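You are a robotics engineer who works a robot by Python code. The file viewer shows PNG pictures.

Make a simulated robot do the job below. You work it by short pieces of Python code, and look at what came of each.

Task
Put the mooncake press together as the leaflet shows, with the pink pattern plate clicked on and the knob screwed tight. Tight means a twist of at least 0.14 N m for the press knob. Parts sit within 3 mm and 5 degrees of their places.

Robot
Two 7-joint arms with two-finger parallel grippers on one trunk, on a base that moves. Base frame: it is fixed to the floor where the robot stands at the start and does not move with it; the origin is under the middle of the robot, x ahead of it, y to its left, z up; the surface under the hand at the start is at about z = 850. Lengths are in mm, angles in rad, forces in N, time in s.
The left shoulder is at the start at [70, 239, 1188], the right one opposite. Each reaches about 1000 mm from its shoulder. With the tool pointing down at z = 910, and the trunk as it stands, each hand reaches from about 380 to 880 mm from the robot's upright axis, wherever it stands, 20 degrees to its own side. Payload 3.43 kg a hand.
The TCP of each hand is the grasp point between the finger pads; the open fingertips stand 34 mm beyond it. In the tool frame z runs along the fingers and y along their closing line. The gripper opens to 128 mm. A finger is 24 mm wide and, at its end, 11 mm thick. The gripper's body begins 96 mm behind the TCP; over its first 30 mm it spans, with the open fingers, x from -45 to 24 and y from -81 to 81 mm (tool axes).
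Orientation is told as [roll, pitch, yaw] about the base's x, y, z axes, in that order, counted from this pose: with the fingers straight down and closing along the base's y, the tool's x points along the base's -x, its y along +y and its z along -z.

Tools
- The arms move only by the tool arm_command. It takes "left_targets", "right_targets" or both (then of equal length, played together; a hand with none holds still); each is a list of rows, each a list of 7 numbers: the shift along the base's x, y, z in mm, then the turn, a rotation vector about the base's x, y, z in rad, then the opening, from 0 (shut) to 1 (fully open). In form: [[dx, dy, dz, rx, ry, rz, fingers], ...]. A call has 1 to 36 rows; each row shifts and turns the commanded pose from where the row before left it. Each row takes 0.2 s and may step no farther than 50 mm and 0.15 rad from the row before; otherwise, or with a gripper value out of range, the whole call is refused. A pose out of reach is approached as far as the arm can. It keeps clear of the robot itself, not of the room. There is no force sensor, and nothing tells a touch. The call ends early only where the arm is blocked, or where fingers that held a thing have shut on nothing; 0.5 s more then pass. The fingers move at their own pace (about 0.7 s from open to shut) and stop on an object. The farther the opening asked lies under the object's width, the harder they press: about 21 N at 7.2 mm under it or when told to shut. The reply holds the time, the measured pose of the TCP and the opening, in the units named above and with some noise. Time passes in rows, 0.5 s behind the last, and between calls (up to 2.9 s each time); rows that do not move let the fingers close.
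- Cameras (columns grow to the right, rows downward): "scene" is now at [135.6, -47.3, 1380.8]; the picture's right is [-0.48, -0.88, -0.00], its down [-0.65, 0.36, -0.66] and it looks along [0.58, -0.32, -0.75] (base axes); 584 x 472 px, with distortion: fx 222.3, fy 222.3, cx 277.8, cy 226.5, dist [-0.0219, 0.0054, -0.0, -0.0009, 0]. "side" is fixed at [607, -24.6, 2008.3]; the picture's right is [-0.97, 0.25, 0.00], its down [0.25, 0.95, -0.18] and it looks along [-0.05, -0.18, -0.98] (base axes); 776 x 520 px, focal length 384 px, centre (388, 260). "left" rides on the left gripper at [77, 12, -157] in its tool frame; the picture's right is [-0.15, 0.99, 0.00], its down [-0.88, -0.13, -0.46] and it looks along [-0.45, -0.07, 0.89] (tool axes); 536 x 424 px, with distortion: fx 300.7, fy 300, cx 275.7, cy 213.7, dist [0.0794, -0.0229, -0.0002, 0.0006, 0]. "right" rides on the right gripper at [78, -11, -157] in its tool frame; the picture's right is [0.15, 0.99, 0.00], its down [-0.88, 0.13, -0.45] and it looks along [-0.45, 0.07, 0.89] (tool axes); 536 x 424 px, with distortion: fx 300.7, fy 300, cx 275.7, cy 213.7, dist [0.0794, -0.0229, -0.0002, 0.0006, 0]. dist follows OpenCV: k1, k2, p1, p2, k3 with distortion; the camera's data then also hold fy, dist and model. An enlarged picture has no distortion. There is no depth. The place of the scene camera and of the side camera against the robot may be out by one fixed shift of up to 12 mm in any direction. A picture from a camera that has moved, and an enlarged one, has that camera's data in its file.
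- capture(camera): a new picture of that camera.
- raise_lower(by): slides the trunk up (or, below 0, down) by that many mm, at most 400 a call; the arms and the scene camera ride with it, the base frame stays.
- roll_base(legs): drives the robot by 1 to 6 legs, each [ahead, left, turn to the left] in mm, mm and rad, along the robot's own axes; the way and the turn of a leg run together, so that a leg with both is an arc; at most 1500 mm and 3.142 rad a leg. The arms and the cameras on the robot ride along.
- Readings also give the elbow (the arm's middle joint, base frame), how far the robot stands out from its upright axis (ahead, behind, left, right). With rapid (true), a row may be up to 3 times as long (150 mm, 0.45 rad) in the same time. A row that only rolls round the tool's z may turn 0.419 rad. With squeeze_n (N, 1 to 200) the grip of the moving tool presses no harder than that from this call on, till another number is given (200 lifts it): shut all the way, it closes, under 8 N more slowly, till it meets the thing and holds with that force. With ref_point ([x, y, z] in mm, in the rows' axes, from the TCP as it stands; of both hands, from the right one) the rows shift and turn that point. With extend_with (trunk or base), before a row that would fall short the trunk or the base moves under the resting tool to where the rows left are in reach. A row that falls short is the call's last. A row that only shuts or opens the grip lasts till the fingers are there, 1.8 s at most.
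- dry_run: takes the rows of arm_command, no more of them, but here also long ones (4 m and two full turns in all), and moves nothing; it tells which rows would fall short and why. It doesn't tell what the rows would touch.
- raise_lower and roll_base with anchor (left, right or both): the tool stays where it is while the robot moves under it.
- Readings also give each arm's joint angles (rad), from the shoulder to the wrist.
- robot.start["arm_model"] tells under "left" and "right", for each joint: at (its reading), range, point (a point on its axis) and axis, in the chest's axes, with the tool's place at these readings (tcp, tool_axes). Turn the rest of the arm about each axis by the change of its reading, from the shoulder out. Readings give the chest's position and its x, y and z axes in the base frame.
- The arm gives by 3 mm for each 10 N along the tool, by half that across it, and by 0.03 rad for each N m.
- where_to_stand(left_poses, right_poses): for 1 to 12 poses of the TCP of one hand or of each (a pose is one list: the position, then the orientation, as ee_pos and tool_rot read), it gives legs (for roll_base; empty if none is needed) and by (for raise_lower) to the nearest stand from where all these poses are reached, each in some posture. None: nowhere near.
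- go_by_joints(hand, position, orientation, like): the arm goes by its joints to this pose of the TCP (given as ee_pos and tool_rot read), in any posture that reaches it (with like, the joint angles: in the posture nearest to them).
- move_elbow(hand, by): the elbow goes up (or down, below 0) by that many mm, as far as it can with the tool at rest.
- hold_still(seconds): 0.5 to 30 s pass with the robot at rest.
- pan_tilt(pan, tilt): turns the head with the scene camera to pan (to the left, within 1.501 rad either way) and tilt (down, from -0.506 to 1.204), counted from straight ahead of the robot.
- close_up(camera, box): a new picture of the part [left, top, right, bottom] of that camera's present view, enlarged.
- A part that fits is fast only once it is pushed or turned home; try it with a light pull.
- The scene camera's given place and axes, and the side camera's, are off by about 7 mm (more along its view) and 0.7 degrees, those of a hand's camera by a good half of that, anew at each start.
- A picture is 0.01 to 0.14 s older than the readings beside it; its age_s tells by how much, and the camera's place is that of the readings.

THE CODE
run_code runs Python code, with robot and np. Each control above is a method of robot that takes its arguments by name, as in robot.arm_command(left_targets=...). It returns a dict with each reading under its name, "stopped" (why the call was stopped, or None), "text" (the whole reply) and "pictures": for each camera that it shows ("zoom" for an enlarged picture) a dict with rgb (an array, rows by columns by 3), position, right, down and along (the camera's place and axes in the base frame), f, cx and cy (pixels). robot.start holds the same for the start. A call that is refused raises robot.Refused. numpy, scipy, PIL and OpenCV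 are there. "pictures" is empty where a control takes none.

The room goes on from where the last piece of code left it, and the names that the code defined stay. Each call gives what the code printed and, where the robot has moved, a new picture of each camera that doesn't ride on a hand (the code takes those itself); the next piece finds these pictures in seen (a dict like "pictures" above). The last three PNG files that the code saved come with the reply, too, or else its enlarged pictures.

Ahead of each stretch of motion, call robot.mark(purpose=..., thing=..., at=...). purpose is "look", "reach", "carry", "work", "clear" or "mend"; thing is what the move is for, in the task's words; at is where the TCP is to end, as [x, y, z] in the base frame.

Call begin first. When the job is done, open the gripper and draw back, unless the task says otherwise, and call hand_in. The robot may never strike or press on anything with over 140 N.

Request:
begin()

```text
The code runs in /workdir/runs/start0.
time: 0.0
left_ee_pos: [617.7, -87.0, 1133.9]
left_tool_rot: [0.002, -0.001, -0.001]
left_width: 127.9
left_joint angles: [1.77, 0.023, -1.354, 1.264, -1.445, 1.838, -1.862]
left_elbow: [487.3, 216.5, 1277.6]
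right_ee_pos: [400.1, -452.0, 1195.3]
right_tool_rot: [0.003, 0.001, -0.001]
right_width: 127.7
right_joint angles: [-0.031, 2.028, 0.41, 2.054, -0.997, 1.655, -2.529]
right_elbow: [105.9, -617.6, 1385.6]
trunk travel left (down, up): [-668.0, 272.0]
robot x, y, heading: [-1.2, 1.4, -0.001]
stands out: [666.0, 299.0, 302.0, 708.0]
chest position: [4.8, -2.8, 1186.9]
chest axes: [[1.0, 0.0, -0.0035], [0.0, 1.0, 0.0021], [0.0035, -0.0021, 1.0]]
head pan, tilt: [-0.503, 0.84]
at 0 s; pictures: scene, side
```

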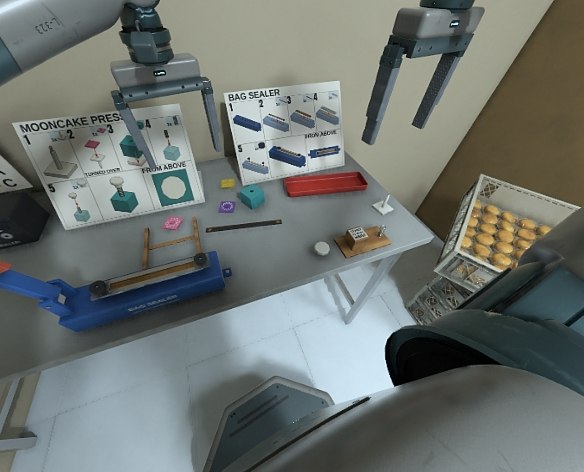

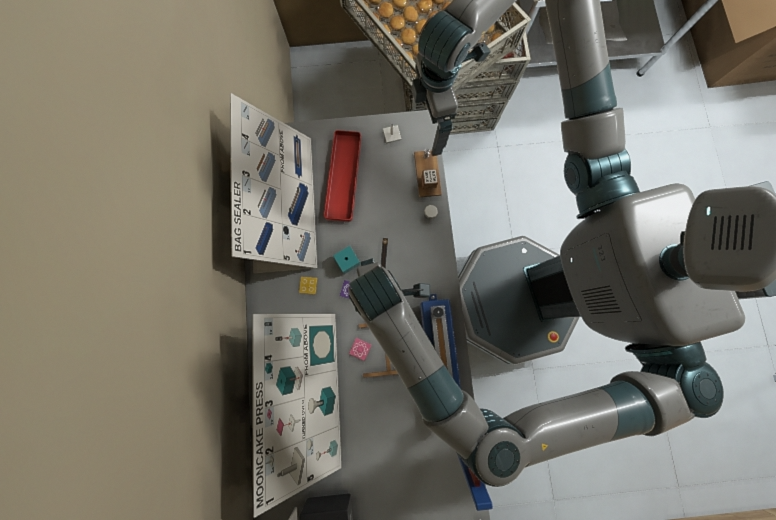

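```python
from PIL import Image
import json
def save(p,name,scale=1):
    im=Image.fromarray(np.asarray(p['rgb']).astype(np.uint8))
    if scale!=1: im=im.resize((int(im.width*scale),int(im.height*scale)),Image.LANCZOS)
    im.save(name); return im
print(robot.start.keys())
print({k:v for k,v in robot.start.items() if k not in('pictures',)})
r=robot.close_up(camera='scene',box=[5,95,215,240]); z1=r['pictures']['zoom']; print(r['text'], z1['rgb'].shape)
save(z1,'a.png')
r=robot.close_up(camera='side',box=[240,305,350,520]); z2=r['pictures']['zoom']; print(r['text'], z2['rgb'].shape)
Image.fromarray(np.rot90(z2['rgb'],-1)).save('b.png')
```

```text
dict_keys(['stopped', 'text', 'time', 'left_ee_pos', 'left_tool_rot', 'left_width', 'left_joint angles', 'left_elbow', 'right_ee_pos', 'right_tool_rot', 'right_width', 'right_joint angles', 'right_elbow', 'trunk travel left (down, up)', 'robot x, y, heading', 'stands out', 'chest position', 'chest axes', 'head pan, tilt', 'pictures', 'arm_model'])
{'stopped': None, 'text': 'time: 0.0\nleft_ee_pos: [617.7, -87.0, 1133.9]\nleft_tool_rot: [0.002, -0.001, -0.001]\nleft_width: 127.9\nleft_joint angles: [1.77, 0.023, -1.354, 1.264, -1.445, 1.838, -1.862]\nleft_elbow: [487.3, 216.5, 1277.6]\nright_ee_pos: [400.1, -452.0, 1195.3]\nright_tool_rot: [0.003, 0.001, -0.001]\nright_width: 127.7\nright_joint angles: [-0.031, 2.028, 0.41, 2.054, -0.997, 1.655, -2.529]\nright_elbow: [105.9, -617.6, 1385.6]\ntrunk travel left (down, up): [-668.0, 272.0]\nrobot x, y, heading: [-1.2, 1.4, -0.001]\nstands out: [666.0, 299.0, 302.0, 708.0]\nchest position: [4.8, -2.8, 1186.9]\nchest axes: [[1.0, 0.0, -0.0035], [0.0, 1.0, 0.0021], [0.0035, -0.0021, 1.0]]\nhead pan, tilt: [-0.503, 0.84]', 'time': 0.0, 'left_ee_pos': [617.7, -87.0, 1133.9], 'left_tool_rot':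 [0.002, -0.001, -0.001], 'left_width': 127.9, 'left_joint angles': [1.77, 0.023, -1.354, 1.264, -1.445, 1.838, -1.862], 'left_elbow': [487.3, 216.5, 1277.6], 'right_ee_pos': [400.1, -452.0, 1195.3], 'right_tool_rot': [0.003, 0.001, -0.001], 'right_width': 127.7, 'right_joint angles': [-0.031, 2.028, 0.41, 2.054, -0.997, 1.655, -2.529], 'right_elbow': [105.9, -617.6, 1385.6], 'trunk travel left (down, up)': [-668.0, 272.0], 'robot x, y, heading': [-1.2, 1.4, -0.001], 'stands out': [666.0, 299.0, 302.0, 708.0], 'chest position': [4.8, -2.8, 1186.9], 'chest axes': [[1.0, 0.0, -0.0035], [0.0, 1.0, 0.0021], [0.0035, -0.0021, 1.0]], 'head pan, tilt': [-0.503, 0.84], 'arm_model': {'left': {'at': [1.76994, 0.02182, -1.35403, 1.26309, -1.44496, 1.83713, -1.86192], 'range': [[-1.15192, 2.96706], [-0.40143, 2.56563], [-2.56563, 2.56563], [0.03491, 2.51327], [-2.86234, 2.86234], [-2.00713, 2.00713], [-3.00197, 3.00197]], 'point': [[65.9, 165.8, 0.2], [65.9, 241.9, 0.1], [191.7, 244.8, 25.9], [484.7, 219.6, 93.3], [545.0, 130.5, 126.3], [608.0, -80.8, 187.6], [608.4, -81.0, 132.6]], 'axis': [[0.0, -1.0, 0.0021], [-0.2012, 0.0021, 0.9795], [-0.9793, -0.0223, -0.2011], [0.2011, -0.217, -0.9552], [-0.2753, 0.9233, -0.2677], [0.9579, 0.2871, 0.005], [-0.0062, 0.0031, 1.0]], 'slides': [False, False, False, False, False, False, False], 'tcp': [609.5, -81.6, -48.4], 'tool_axes': [[-1.0, 0.0, -0.0062], [0.0, 1.0, -0.0031], [0.0062, -0.0031, -1.0]]}, 'right': {'at': [-0.03107, 2.02825, 0.4098, 2.05408, -0.99606, 1.65544, -2.52881], 'range': [[-1.15192, 2.96706], [-0.40143, 2.56563], [-2.56563, 2.56563], [0.03491, 2.51327], [-2.86234, 2.86234], [-2.00713, 2.00713], [-3.00197, 3.00197]], 'point': [[65.9, -160.8, 0.9], [65.9, -236.9, 1.1], [67.4, -352.1, 58.1], [101.3, -615.1, 201.8], [203.5, -576.7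, 229.1], [390.0, -445.5, 249.2], [390.4, -445.7, 194.2]], 'axis': [[0.0, -1.0, 0.0021], [-0.9996, 0.0001, 0.0275], [0.0122, -0.8963, 0.4433], [-0.3756, 0.4068, 0.8327], [0.8149, 0.5729, 0.0877], [-0.5746, 0.8184, -0.0062], [0.0062, -0.0032, -1.0]], 'slides': [False, False, False, False, False, False, False], 'tcp': [391.5, -446.3, 13.2], 'tool_axes': [[-1.0, 0.0005, -0.0062], [0.0006, 1.0, -0.0032], [0.0062, -0.0032, -1.0]]}}}
2.72 times; it has an f, cx and cy of its own (475, 584, 3)
2.42 times; it has an f, cx and cy of its own (520, 776, 3)
at 0 s; pictures: a.png, b.png
```

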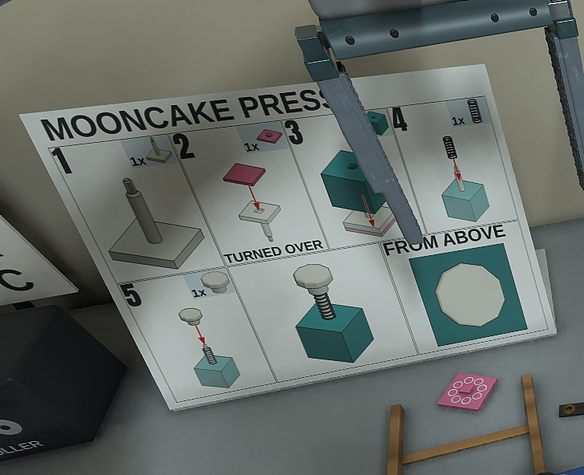

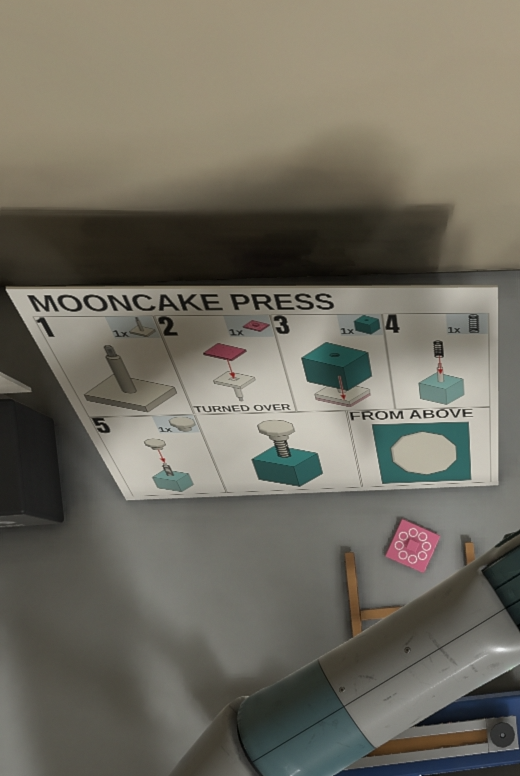

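```python
def zoom(cam,box):
    r=robot.close_up(camera=cam,box=box); return r['pictures']['zoom']
z=zoom('side',[262,440,322,500]); a=np.rot90(z['rgb'],-1)
z=zoom('side',[262,385,322,445]); b=np.rot90(z['rgb'],-1)
z=zoom('side',[262,345,322,405]); c=np.rot90(z['rgb'],-1)
Image.fromarray(np.hstack([a,b,c])).save('a.png')
a=zoom('scene',[70,130,125,185])['rgb'];b=zoom('scene',[30,135,85,190])['rgb'];c=zoom('scene',[110,125,165,180])['rgb']
Image.fromarray(np.hstack([b,a,c])).save('b.png')
a=zoom('scene',[140,110,200,170])['rgb'];b=zoom('scene',[45,175,105,235])['rgb'];c=zoom('scene',[95,165,155,225])['rgb']
Image.fromarray(np.hstack([a,b,c])).save('c.png')
```

```text
at 0 s; pictures: a.png, b.png, c.png
```

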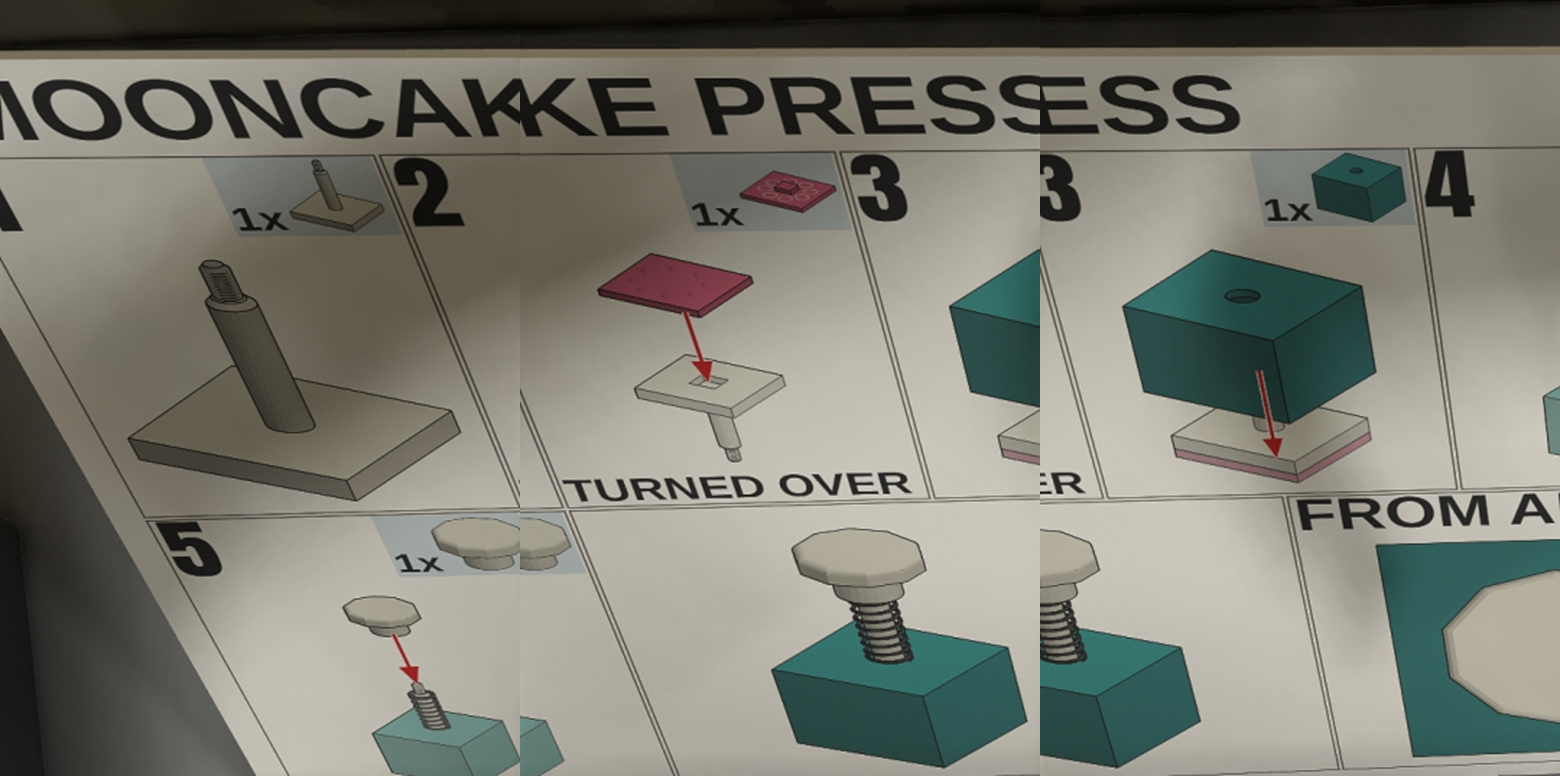

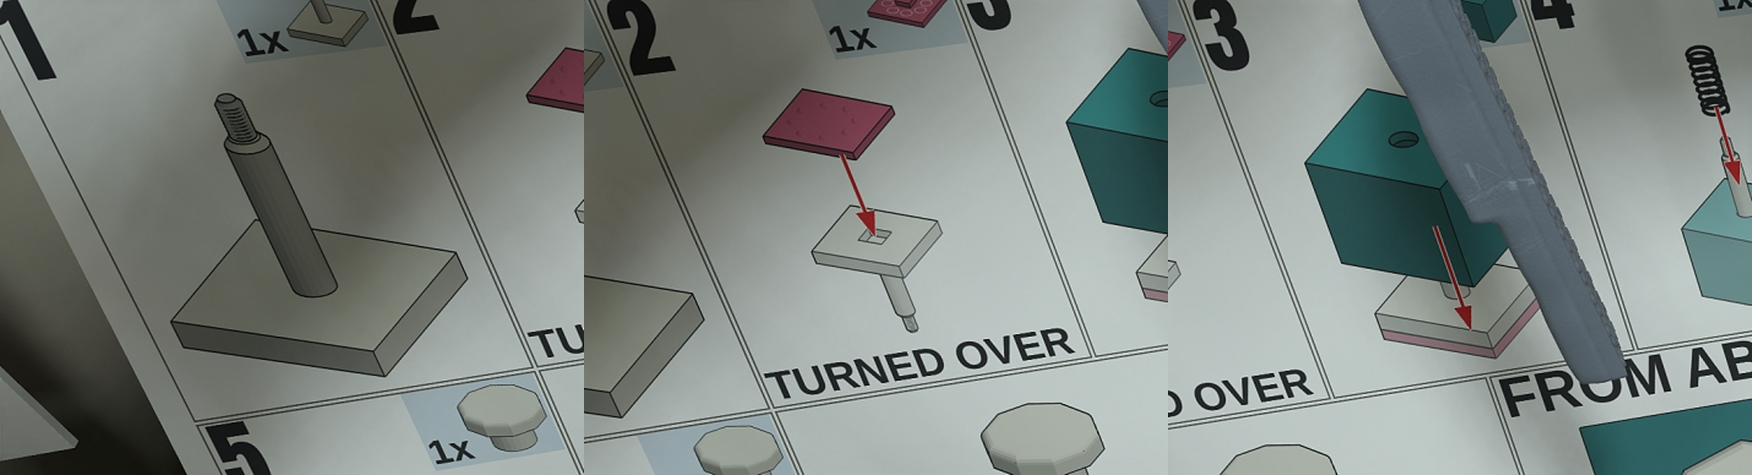

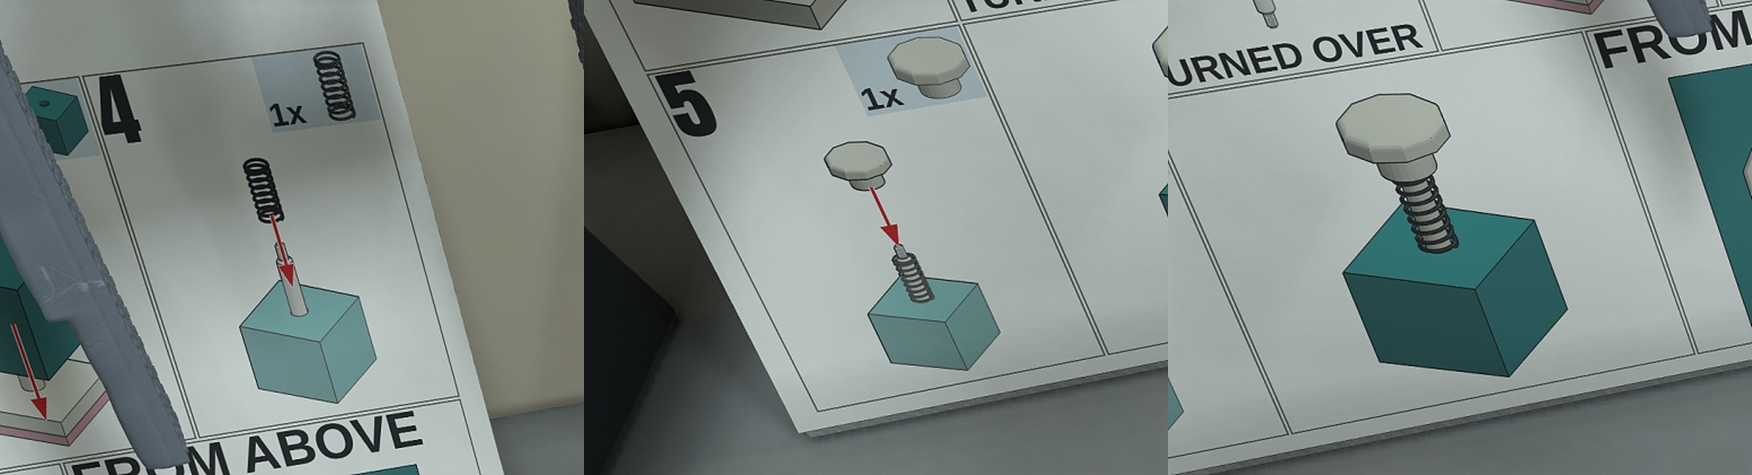

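```python
a=zoom('scene',[305,185,405,265]);b=zoom('scene',[205,160,285,225]);c=zoom('scene',[135,195,215,260])
Image.fromarray(np.hstack([a['rgb'],b['rgb'],c['rgb']])).save('a.png')
a=zoom('side',[360,110,470,230]);b=zoom('side',[285,230,415,380])
Image.fromarray(np.hstack([a['rgb'],b['rgb']])).save('b.png')
L0=robot.capture(camera='left')['pictures']['left'];R0=robot.capture(camera='right')['pictures']['right']
Image.fromarray(np.hstack([L0['rgb'],R0['rgb']])).resize((1608,636),Image.LANCZOS).save('c.png')
print({k:v for k,v in L0.items() if k!='rgb'})
print({k:v for k,v in a.items() if k!='rgb'})
```

```text
{'position': array([ 539.1,  -74.6, 1290.6]), 'right': array([0.1461, 0.9892, 0.0015]), 'down': array([ 0.8808, -0.1308,  0.4552]), 'along': array([ 0.4504, -0.0652, -0.8905]), 'f': 300.7, 'cx': 275.7, 'cy': 213.7, 'fy': 300.0, 'dist': array([ 0.0794, -0.0229, -0.0002,  0.0006,  0.    ]), 'model': 'radial', 'age_s': 0.031}
{'position': array([ 607. ,  -24.6, 2008.3]), 'right': array([-0.9678,  0.2516,  0.    ]), 'down': array([ 0.2474,  0.9518, -0.1814]), 'along': array([-0.0456, -0.1755, -0.9834]), 'f': 1661.7, 'cx': 271.0, 'cy': 650.0, 'age_s': 0.038}
at 0 s; pictures: a.png, b.png, c.png
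```

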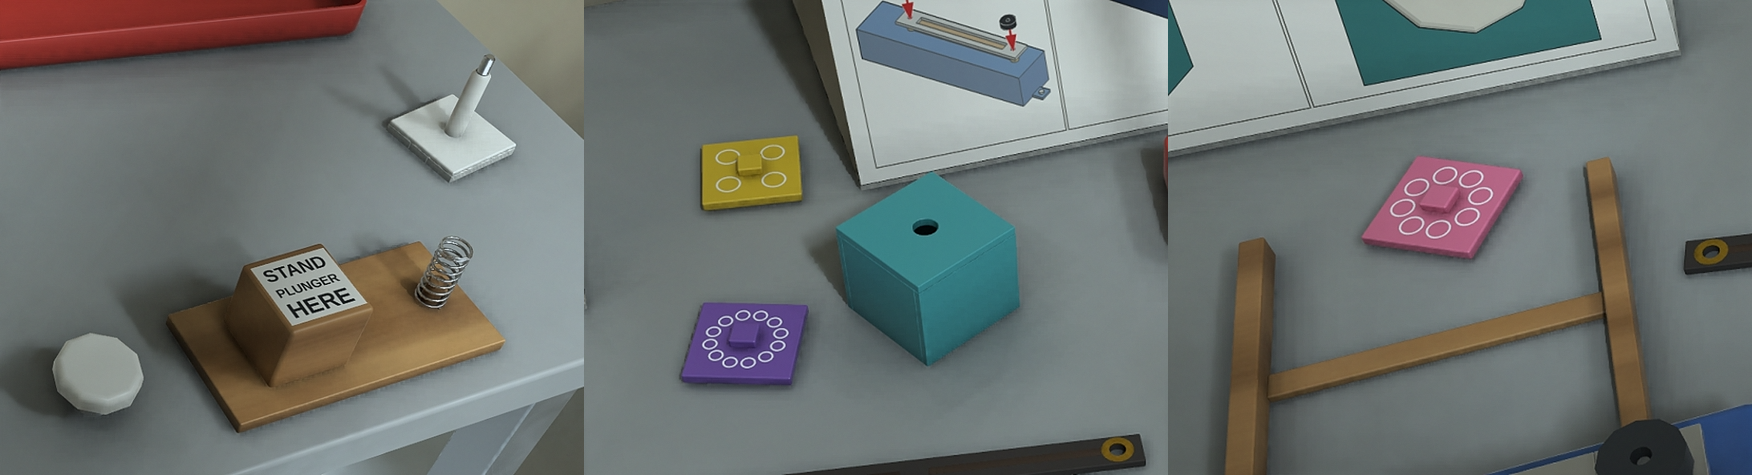

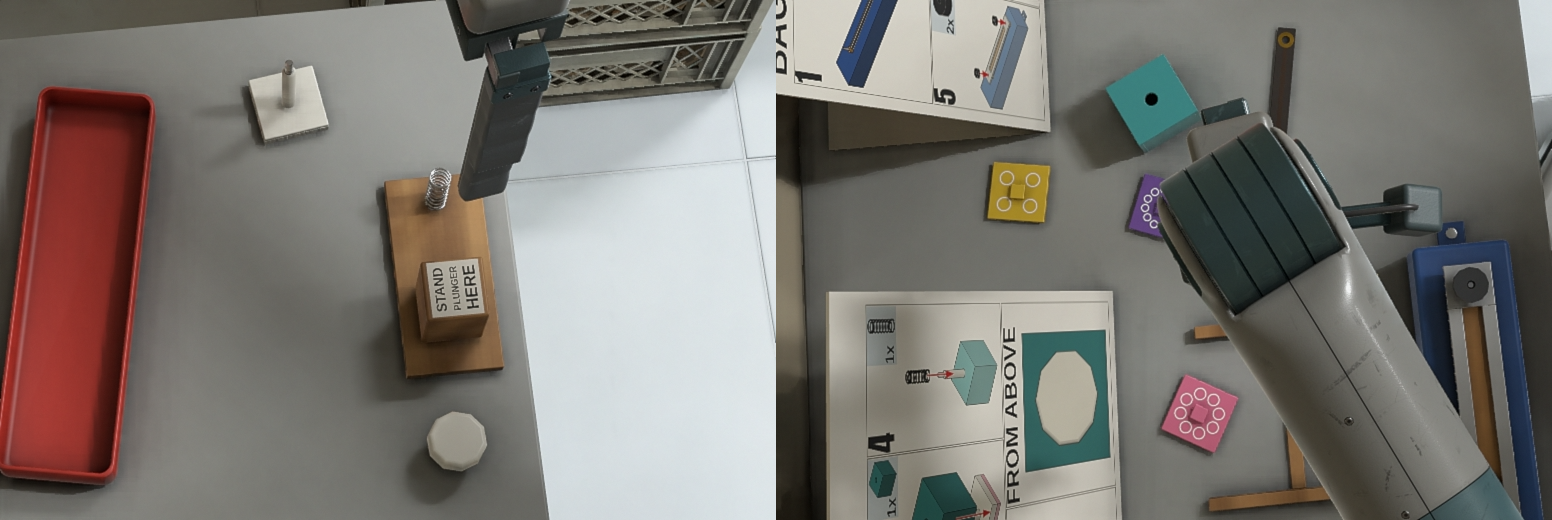

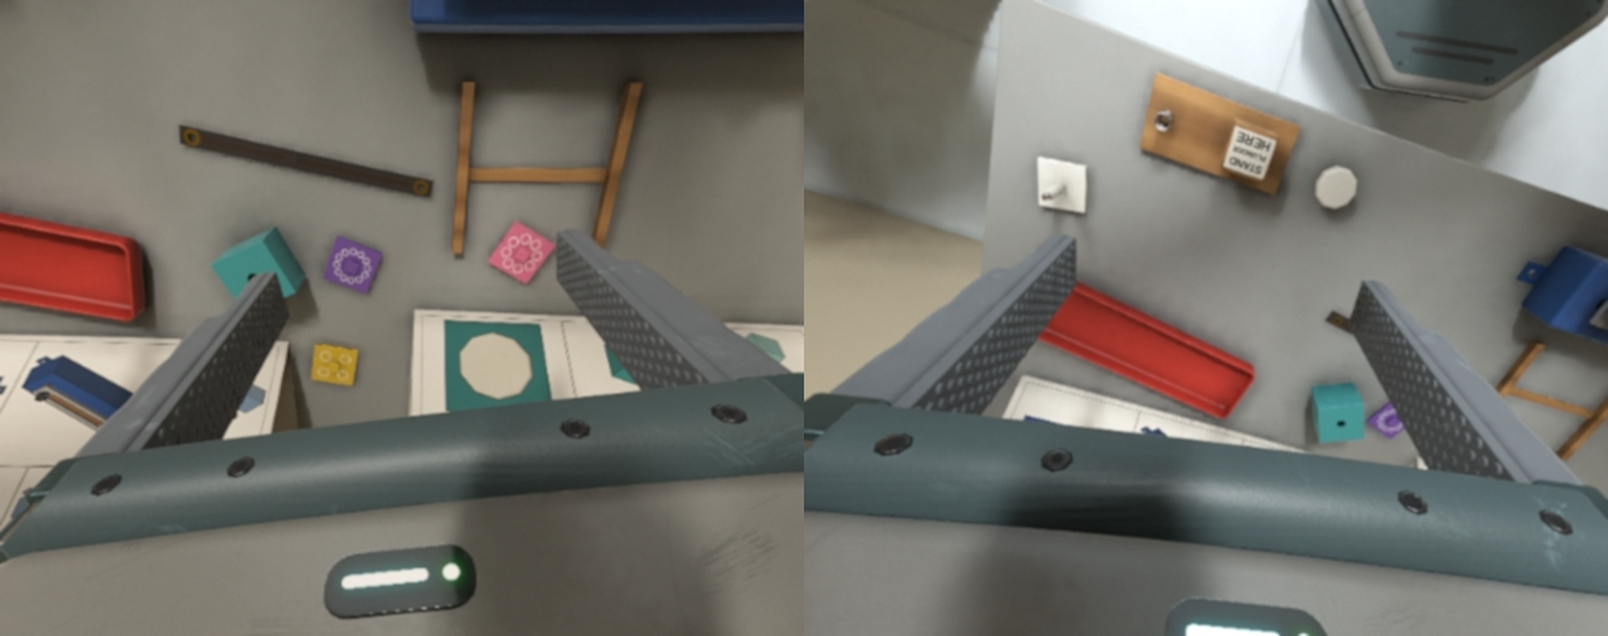

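```python
import cv2
from scipy.spatial.transform import Rotation as Rot
from scipy.optimize import least_squares
from PIL import ImageDraw
def ray(p,u,v):
    fy=p.get('fy',p['f'])
    if 'dist' in p and p['dist'] is not None:
        K=np.array([[p['f'],0,p['cx']],[0,fy,p['cy']],[0,0,1]])
        x,y=cv2.undistortPoints(np.array([[[u,v]]],float),K,np.array(p['dist']))[0,0]
    else:
        x,y=(u-p['cx'])/p['f'],(v-p['cy'])/fy
    d=np.array(p['along'])+x*np.array(p['right'])+y*np.array(p['down'])
    return np.array(p['position'],float),d/np.linalg.norm(d)
def onz(p,u,v,z):
    o,d=ray(p,u,v); return o+d*(z-o[2])/d[2]
def proj(p,P):
    P=np.atleast_2d(np.array(P,float))-np.array(p['position'])
    x=P@np.array(p['right']);y=P@np.array(p['down']);z=P@np.array(p['along'])
    x=x/z;y=y/z
    if 'dist' in p and p['dist'] is not None:
        k1,k2,p1,p2,k3=p['dist'];r2=x*x+y*y;s=1+k1*r2+k2*r2*r2+k3*r2**3
        x,y=x*s+2*p1*x*y+p2*(r2+2*x*x),y*s+p1*(r2+2*y*y)+2*p2*x*y
    return np.stack([p['f']*x+p['cx'],p.get('fy',p['f'])*y+p['cy']],1)
def tri(*obs):
    A=np.zeros((3,3));b=np.zeros(3);rs=[]
    for p,u,v in obs:
        o,d=ray(p,u,v);M=np.eye(3)-np.outer(d,d);A+=M;b+=M@o;rs.append((o,M))
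    X=np.linalg.solve(A,b)
    return X,[round(float(np.linalg.norm(M@(X-o))),1) for o,M in rs]
def zoomat(cam,P,k=6,base=None):
    p=base if base is not None else robot.capture(camera=cam)['pictures'][cam]
    u,v=proj(p,P)[0];H,W=p['rgb'].shape[:2];w=W/k/2;h=H/k/2
    u=min(max(u,w),W-w);v=min(max(v,h),H-h)
    return zoom(cam,[int(round(u-w)),int(round(v-h)),int(round(u+w)),int(round(v+h))])
def grid(p,step=50,scale=1):
    im=Image.fromarray(np.asarray(p['rgb']).astype(np.uint8)).convert('RGB')
    if scale!=1: im=im.resize((int(im.width*scale),int(im.height*scale)),Image.BICUBIC)
    d=ImageDraw.Draw(im);H,W=p['rgb'].shape[:2]
    for x in range(0,W,step):
        d.line([((x+.5)*scale,0),((x+.5)*scale,6)],fill=(255,255,0));d.text(((x+.5)*scale+2,6),str(x),fill=(255,255,0))
    for y in range(0,H,step):
        d.line([(0,(y+.5)*scale),(6,(y+.5)*scale)],fill=(255,255,0));d.text((8,(y+.5)*scale-4),str(y),fill=(255,255,0))
    return im
def hcat(ims,name):
    W=sum(i.width for i in ims);H=max(i.height for i in ims);o=Image.new('RGB',(W,H));x=0
    for i in ims:o.paste(i,(x,0));x+=i.width
    o.save(name)
S0=robot.start['pictures']['scene'];D0=robot.start['pictures']['side']
np.set_printoptions(precision=2,suppress=True,linewidth=160)
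print('plunger',onz(S0,382,208,856),onz(D0,392,133,856),onz(R0,(1062-804)/1.5,185/1.5,856))
print('pink',onz(S0,173,223,855),onz(D0,360,349,855),onz(L0,522/1.5,253/1.5,855))
print('house',tri((S0,251,191),(D0,346,258),(R0,(1341-804)/1.5,423/1.5)))
print('stand',tri((S0,358,233),(D0,431,177),(R0,(1250-804)/1.5,153/1.5)))
print('knob',tri((S0,322,248),(D0,431,211),(R0,(1336-804)/1.5,187/1.5)))
```

```text
plunger [ 446.56 -626.84  856.  ] [ 435.25 -633.71  856.  ] [ 438.15 -612.76  856.  ]
pink [721.61  15.75 855.  ] [699.75   5.78 855.  ] [700.03  12.05 855.  ]
house (array([ 674.51, -253.26,  908.17]), [9.9, 4.4, 7.2])
stand (array([ 369.24, -427.98,  920.02]), [3.0, 3.8, 1.0])
knob (array([ 392.48, -333.6 ,  886.09]), [5.5, 5.5, 0.3])
at 0 s; pictures: none, as the robot has not moved
```

```python
P0={'pl':[440,-620,880],'pink':[703,11,855],'house':[672,-253,885],'stand':[369,-428,895],'knob':[392,-333,870],'spring':[345,-510,880]}
Z={}
for n,P in P0.items():
    for cam,b in (('scene',S0),('side',D0),('right',R0),('left',L0)):
        u,v=proj(b,P)[0];H,W=b['rgb'].shape[:2]
        if 0<u<W and 0<v<H and not(cam=='left' and n in('pl','stand','spring')):
            Z[n,cam]=zoomat(cam,P,k=10 if cam!='side' else 12,base=b)
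print(Z.keys())
hcat([grid(Z['pl',c]) for c in ('scene','side','right')],'a.png')
hcat([grid(Z['stand',c]) for c in ('scene','side','right')],'b.png')
hcat([grid(Z['spring',c]) for c in ('scene','side','right')],'c.png')
```

```text
dict_keys([('pl', 'scene'), ('pl', 'side'), ('pl', 'right'), ('pink', 'scene'), ('pink', 'side'), ('pink', 'right'), ('pink', 'left'), ('house', 'scene'), ('house', 'side'), ('house', 'right'), ('house', 'left'), ('stand', 'scene'), ('stand', 'side'), ('stand', 'right'), ('knob', 'scene'), ('knob', 'side'), ('knob', 'right'), ('spring', 'scene'), ('spring', 'side'), ('spring', 'right')])
at 0 s; pictures: a.png, b.png, c.png
```

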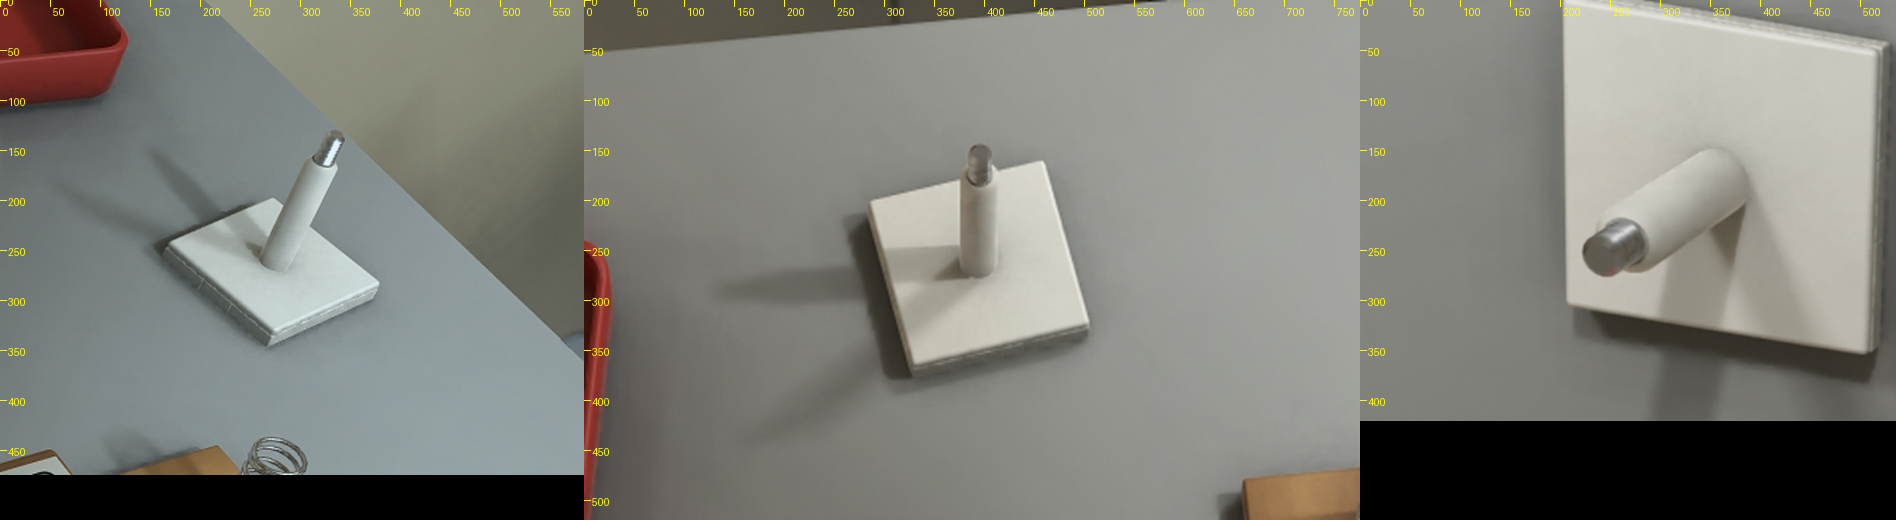

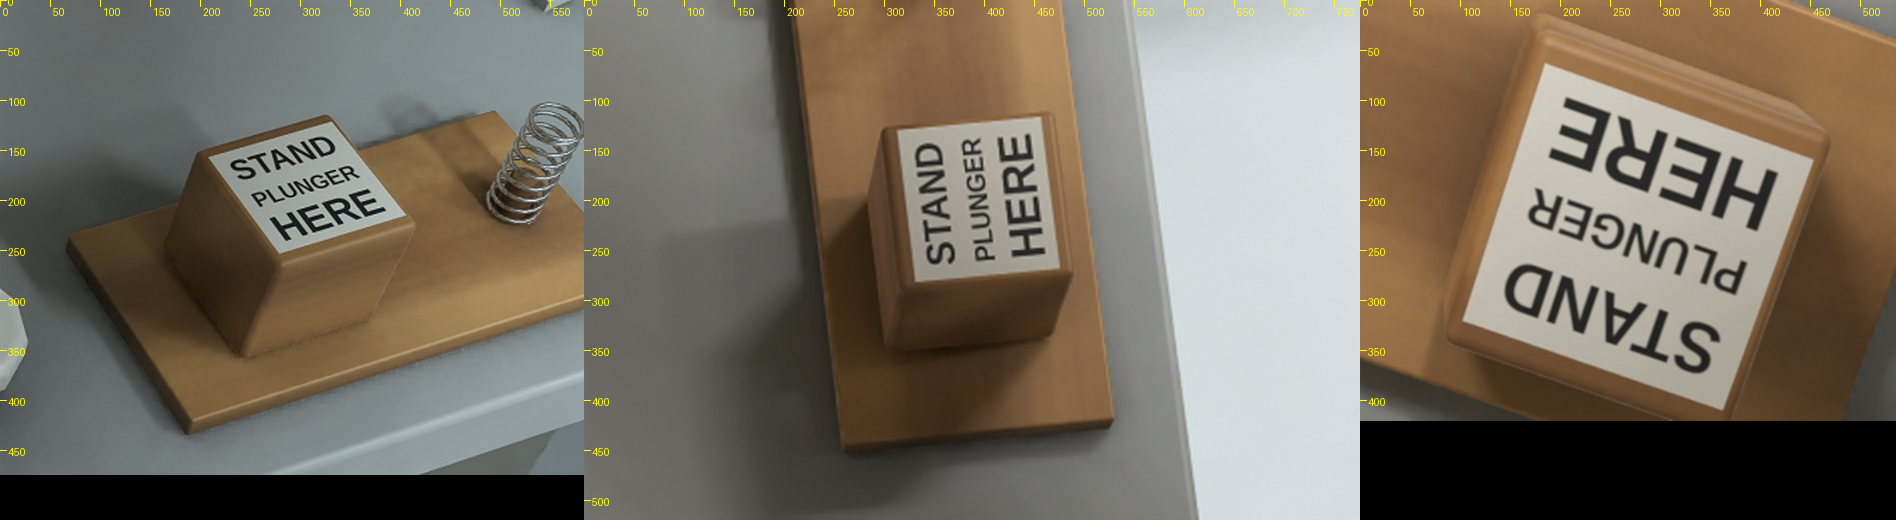

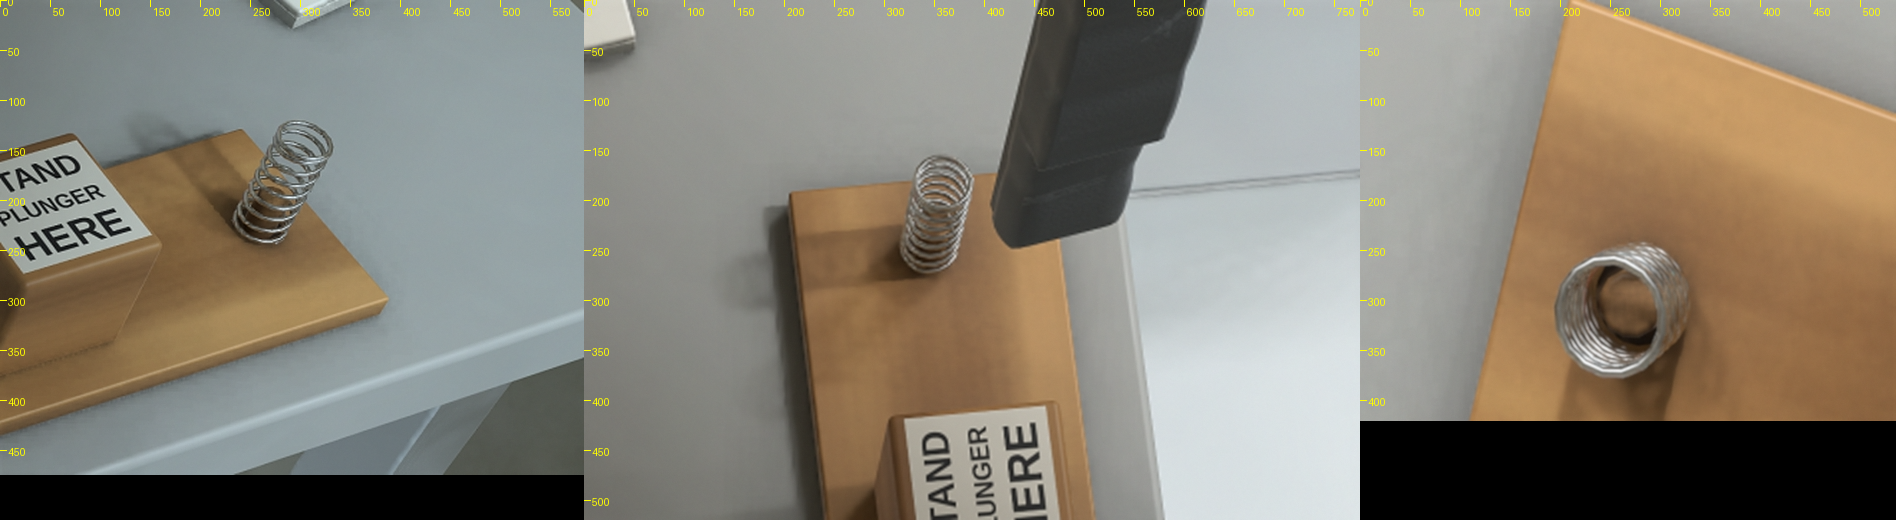

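```python
hcat([grid(Z['pink',c]) for c in ('scene','side','left')],'a.png')
hcat([grid(Z['house',c]) for c in ('scene','side','right')],'b.png')
hcat([grid(Z['knob',c]) for c in ('scene','side','right')],'c.png')
for k in Z: print(k,Z[k]['f'],Z[k]['cx'],Z[k]['cy'],Z[k]['position'],Z[k]['along']*100)
```

```text
('pl', 'scene') 2159.5 -752.3 453.3 [ 135.6  -47.3 1380.8] [ 58.24 -32.04 -74.71]
('pl', 'side') 4577.9 346.2 1770.2 [ 607.   -24.6 2008.3] [ -4.56 -17.55 -98.34]
('pl', 'right') 3044.4 1394.9 1076.0 [ 322.5 -463.4 1352.4] [ 45.05   6.64 -89.03]
('pink', 'scene') 2214.0 1310.0 237.4 [ 135.6  -47.3 1380.8] [ 58.24 -32.04 -74.71]
('pink', 'side') 4531.8 724.8 -815.5 [ 607.   -24.6 2008.3] [ -4.56 -17.55 -98.34]
('pink', 'right') 2993.2 -1648.5 -579.5 [ 322.5 -463.4 1352.4] [ 45.05   6.64 -89.03]
('pink', 'left') 2954.5 -431.8 633.1 [ 539.1  -74.6 1290.6] [ 45.04  -6.52 -89.05]
('house', 'scene') 2197.7 522.9 514.8 [ 135.6  -47.3 1380.8] [ 58.24 -32.04 -74.71]
('house', 'side') 4577.9 871.5 254.0 [ 607.   -24.6 2008.3] [ -4.56 -17.55 -98.34]
('house', 'right') 3027.1 -541.8 -422.0 [ 322.5 -463.4 1352.4] [ 45.05   6.64 -89.03]
('house', 'left') 2954.5 1342.5 515.1 [ 539.1  -74.6 1290.6] [ 45.04  -6.52 -89.05]
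('stand', 'scene') 2175.3 -482.0 119.0 [ 135.6  -47.3 1380.8] [ 58.24 -32.04 -74.71]
('stand', 'side') 4637.2 -119.9 1209.3 [ 607.   -24.6 2008.3] [ -4.56 -17.55 -98.34]
('stand', 'right') 3014.9 66.5 1348.3 [ 322.5 -463.4 1352.4] [ 45.05   6.64 -89.03]
('knob', 'scene') 2190.4 -155.2 -5.2 [ 135.6  -47.3 1380.8] [ 58.24 -32.04 -74.71]
('knob', 'side') 4577.9 -119.4 803.2 [ 607.   -24.6 2008.3] [ -4.56 -17.55 -98.34]
('knob', 'right') 3028.4 -500.3 1124.0 [ 322.5 -463.4 1352.4] [ 45.05   6.64 -89.03]
('spring', 'scene') 2201.0 -746.9 137.4 [ 135.6  -47.3 1380.8] [ 58.24 -32.04 -74.71]
('spring', 'side') 4577.9 -107.4 1483.7 [ 607.   -24.6 2008.3] [ -4.56 -17.55 -98.34]
('spring', 'right') 3083.4 623.5 1660.4 [ 322.5 -463.4 1352.4] [ 45.05   6.64 -89.03]
at 0 s; pictures: a.png, b.png, c.png
```

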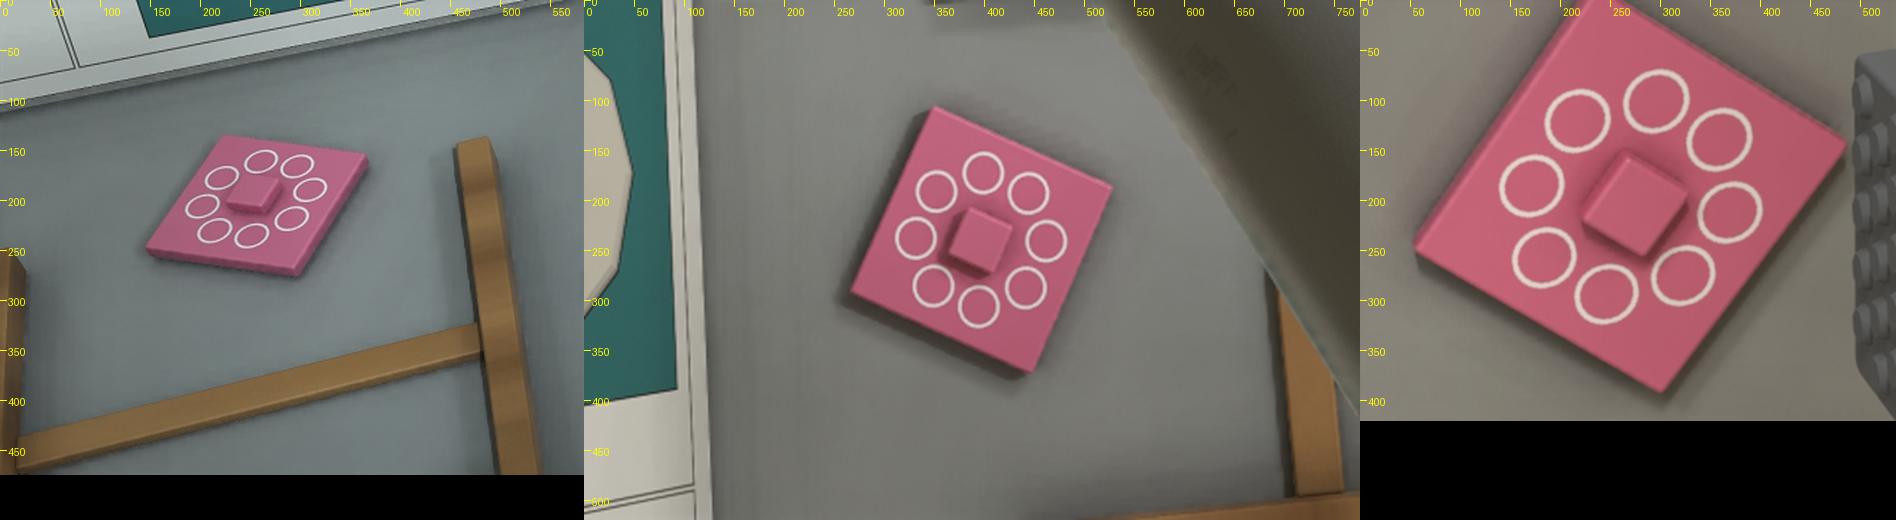

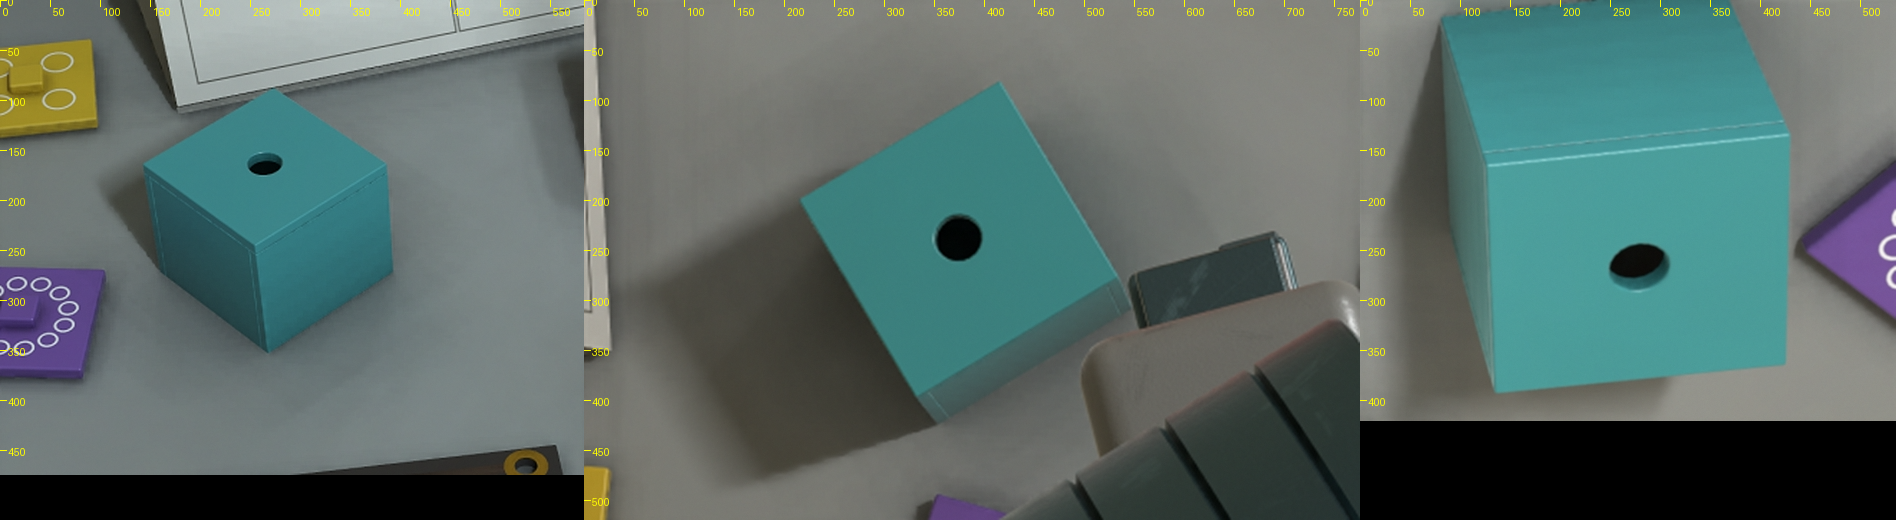

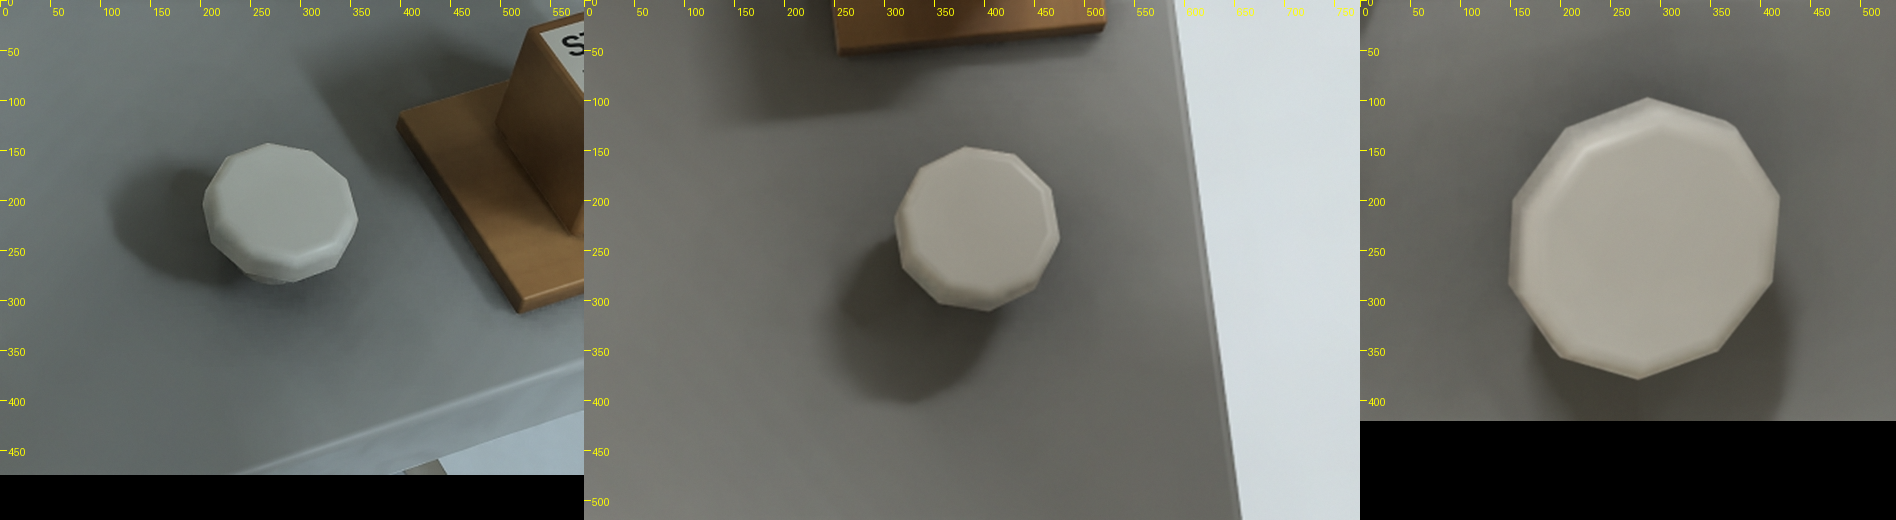

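```python
OBS=[] # (cam, pic, name, u, v)
def add(key,cam,d,pic=None):
    p=pic if pic is not None else Z[key,cam]
    for n,(u,v) in d.items(): OBS.append((cam,p,n,u,v))
add('pl','scene',dict(plA=(275,198),plB=(166,245),plC=(273,333),plD=(379,283),plT=(336,136),plCb=(270,346)))
add('pl','side',dict(plA=(286,201),plD=(460,161),plC=(505,322),plB=(330,365),plT=(396,155),plCb=(504,335)))
add('pl','right',dict(plA=(207,303),plB=(510,352),plC=(518,52),plT=(243,254)))
add('stand','scene',dict(sTL=(208,157),sTR=(331,121),sBR=(406,216),sBL=(280,254),bd1=(66,237),bd2=(190,421),bd3=(494,110)))
add('stand','side',dict(sTL=(331,282),sTR=(313,131),sBR=(457,117),sBL=(476,268),bd1=(257,446),bd2=(530,419)))
add('stand','right',dict(sTL=(363,410),sTR=(103,321),sBR=(185,63),sBL=(453,160)))
add('spring','scene',dict(spT=(306,141),bd3=(242,129)));add('spring','side',dict(spT=(360,181),bd3=(205,192)));add('spring','right',dict(spT=(256,316)))
add('pink','scene',dict(pkX=(223,136),pky=(369,155),pkx=(298,268),pkY=(146,247),pkC=(255,189)))
add('pink','side',dict(pky=(350,106),pkx=(528,186),pkY=(448,372),pkX=(267,291),pkC=(397,240)))
add('pink','left',dict(pkY=(487,144),pkX=(301,391),pky=(54,245),pkC=(276,206)))
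add('house','scene',dict(hA=(275,88),hB=(143,165),hC=(256,247),hD=(387,165),hH=(265,164),hCb=(269,353)))
add('house','side',dict(hD=(417,82),hA=(217,200),hB=(333,397),hC=(534,278),hH=(375,237)))
add('house','right',dict(hD=(128,165),hC=(429,133),hB=(425,363),hA=(136,392),hH=(279.5,268),hDb=(81,17)))
add('house','scene',dict(hDb=(393,272),hBb=(161,272)));add('house','side',dict(hBb=(355,424)))
add('knob','scene',dict(kT=(281,199)));add('knob','side',dict(kT=(394,221)));add('knob','right',dict(kT=(285,247)))
P1={'yel':[790,-157,855],'pur':[690,-148,855],'h1':[573,-275,852],'h2':[628,-78,852]}
for n,P in P1.items():
    for cam,b in (('scene',S0),('side',D0),('right',R0),('left',L0)):
        Z[n,cam]=zoomat(cam,P,k=6 if cam!='side' else 10,base=b)
hcat([grid(Z['yel',c]) for c in ('scene','side','left')],'a.png')
hcat([grid(Z['h1',c]) for c in ('scene','side','left','right')],'b.png')
hcat([grid(Z['pur',c]) for c in ('scene','left','right')],'c.png')
```

```text
at 0 s; pictures: a.png, c.png
```

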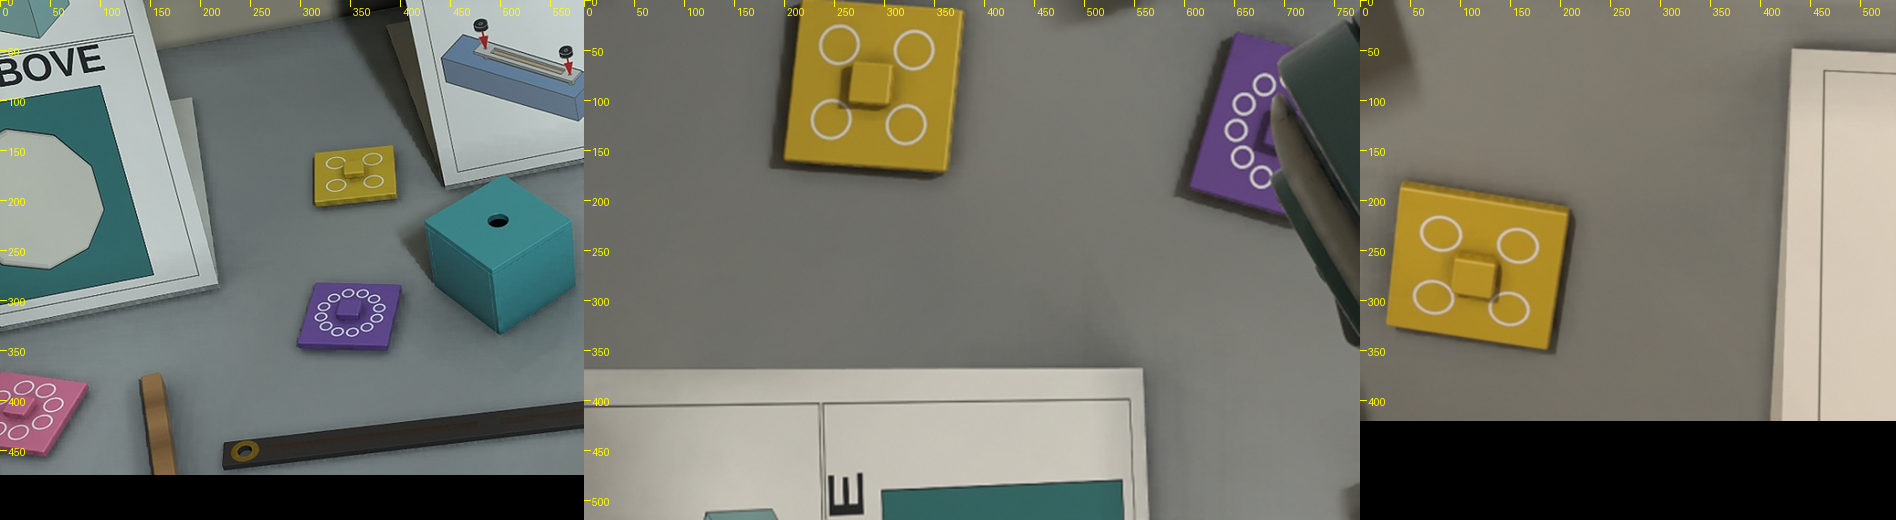

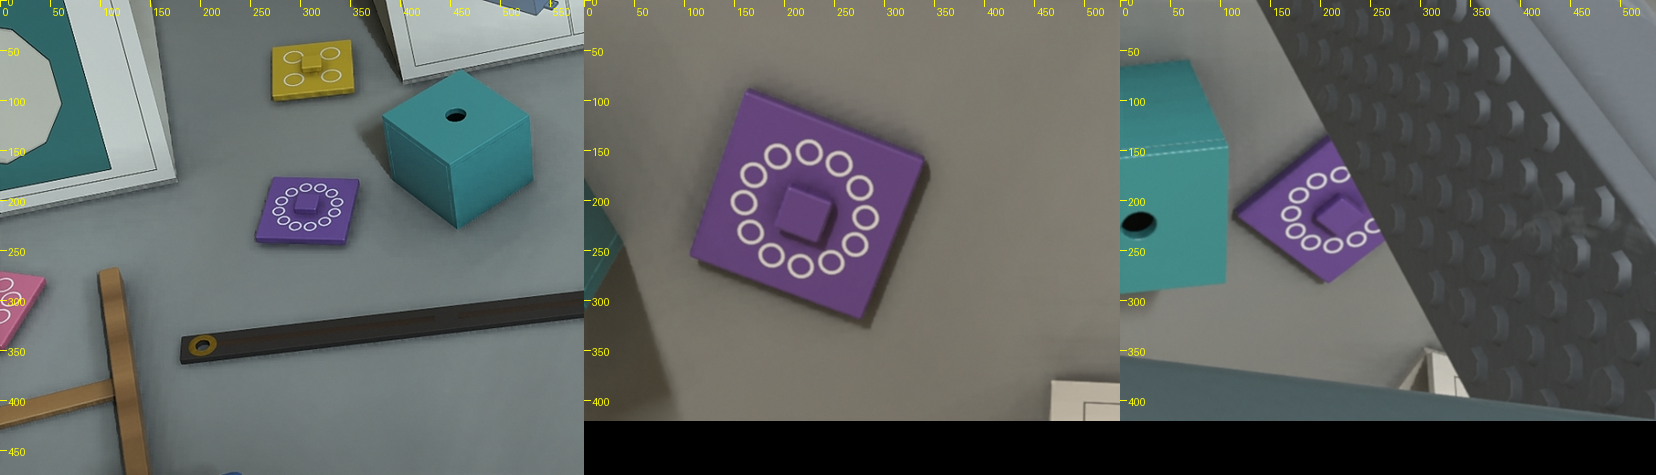

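```python
add('yel','scene',dict(y1=(335.5,162.5),y2=(372.5,158.5),y3=(373.5,181.5),y4=(336,185),lf=(198.5,275),lg=(153.5,274.5),e2=(245,451),puC=(349,306),puA=(402,285),puB=(315,283)))
add('yel','side',dict(y1=(247,119),y2=(255,45),y3=(330,50),y4=(322,124),lf=(546,399),lg=(538,480),puA=(653,32),puB=(606,186)))
add('yel','left',dict(y1=(149,308.5),y2=(73.5,297),y3=(81,233.5),y4=(158,245.5),lf=(464,70)))
add('pur','left',dict(puC=(220,213),puA=(106,256),puB=(276,319)))
add('pur','right',dict(puA=(117,215),puB=(209,283)))
hcat([grid(Z['h1',c]) for c in ('scene','side')],'a.png')
hcat([grid(Z['h1',c]) for c in ('left','right')]+[grid(Z['h2','left'])],'b.png')
FR1=zoom('right',[130,135,220,206]);FR2=zoom('right',[340,170,430,241])
hcat([grid(FR1,scale=1.5),grid(FR2,scale=1.5)],'c.png')
```

```text
at 0 s; pictures: a.png, b.png, c.png
```

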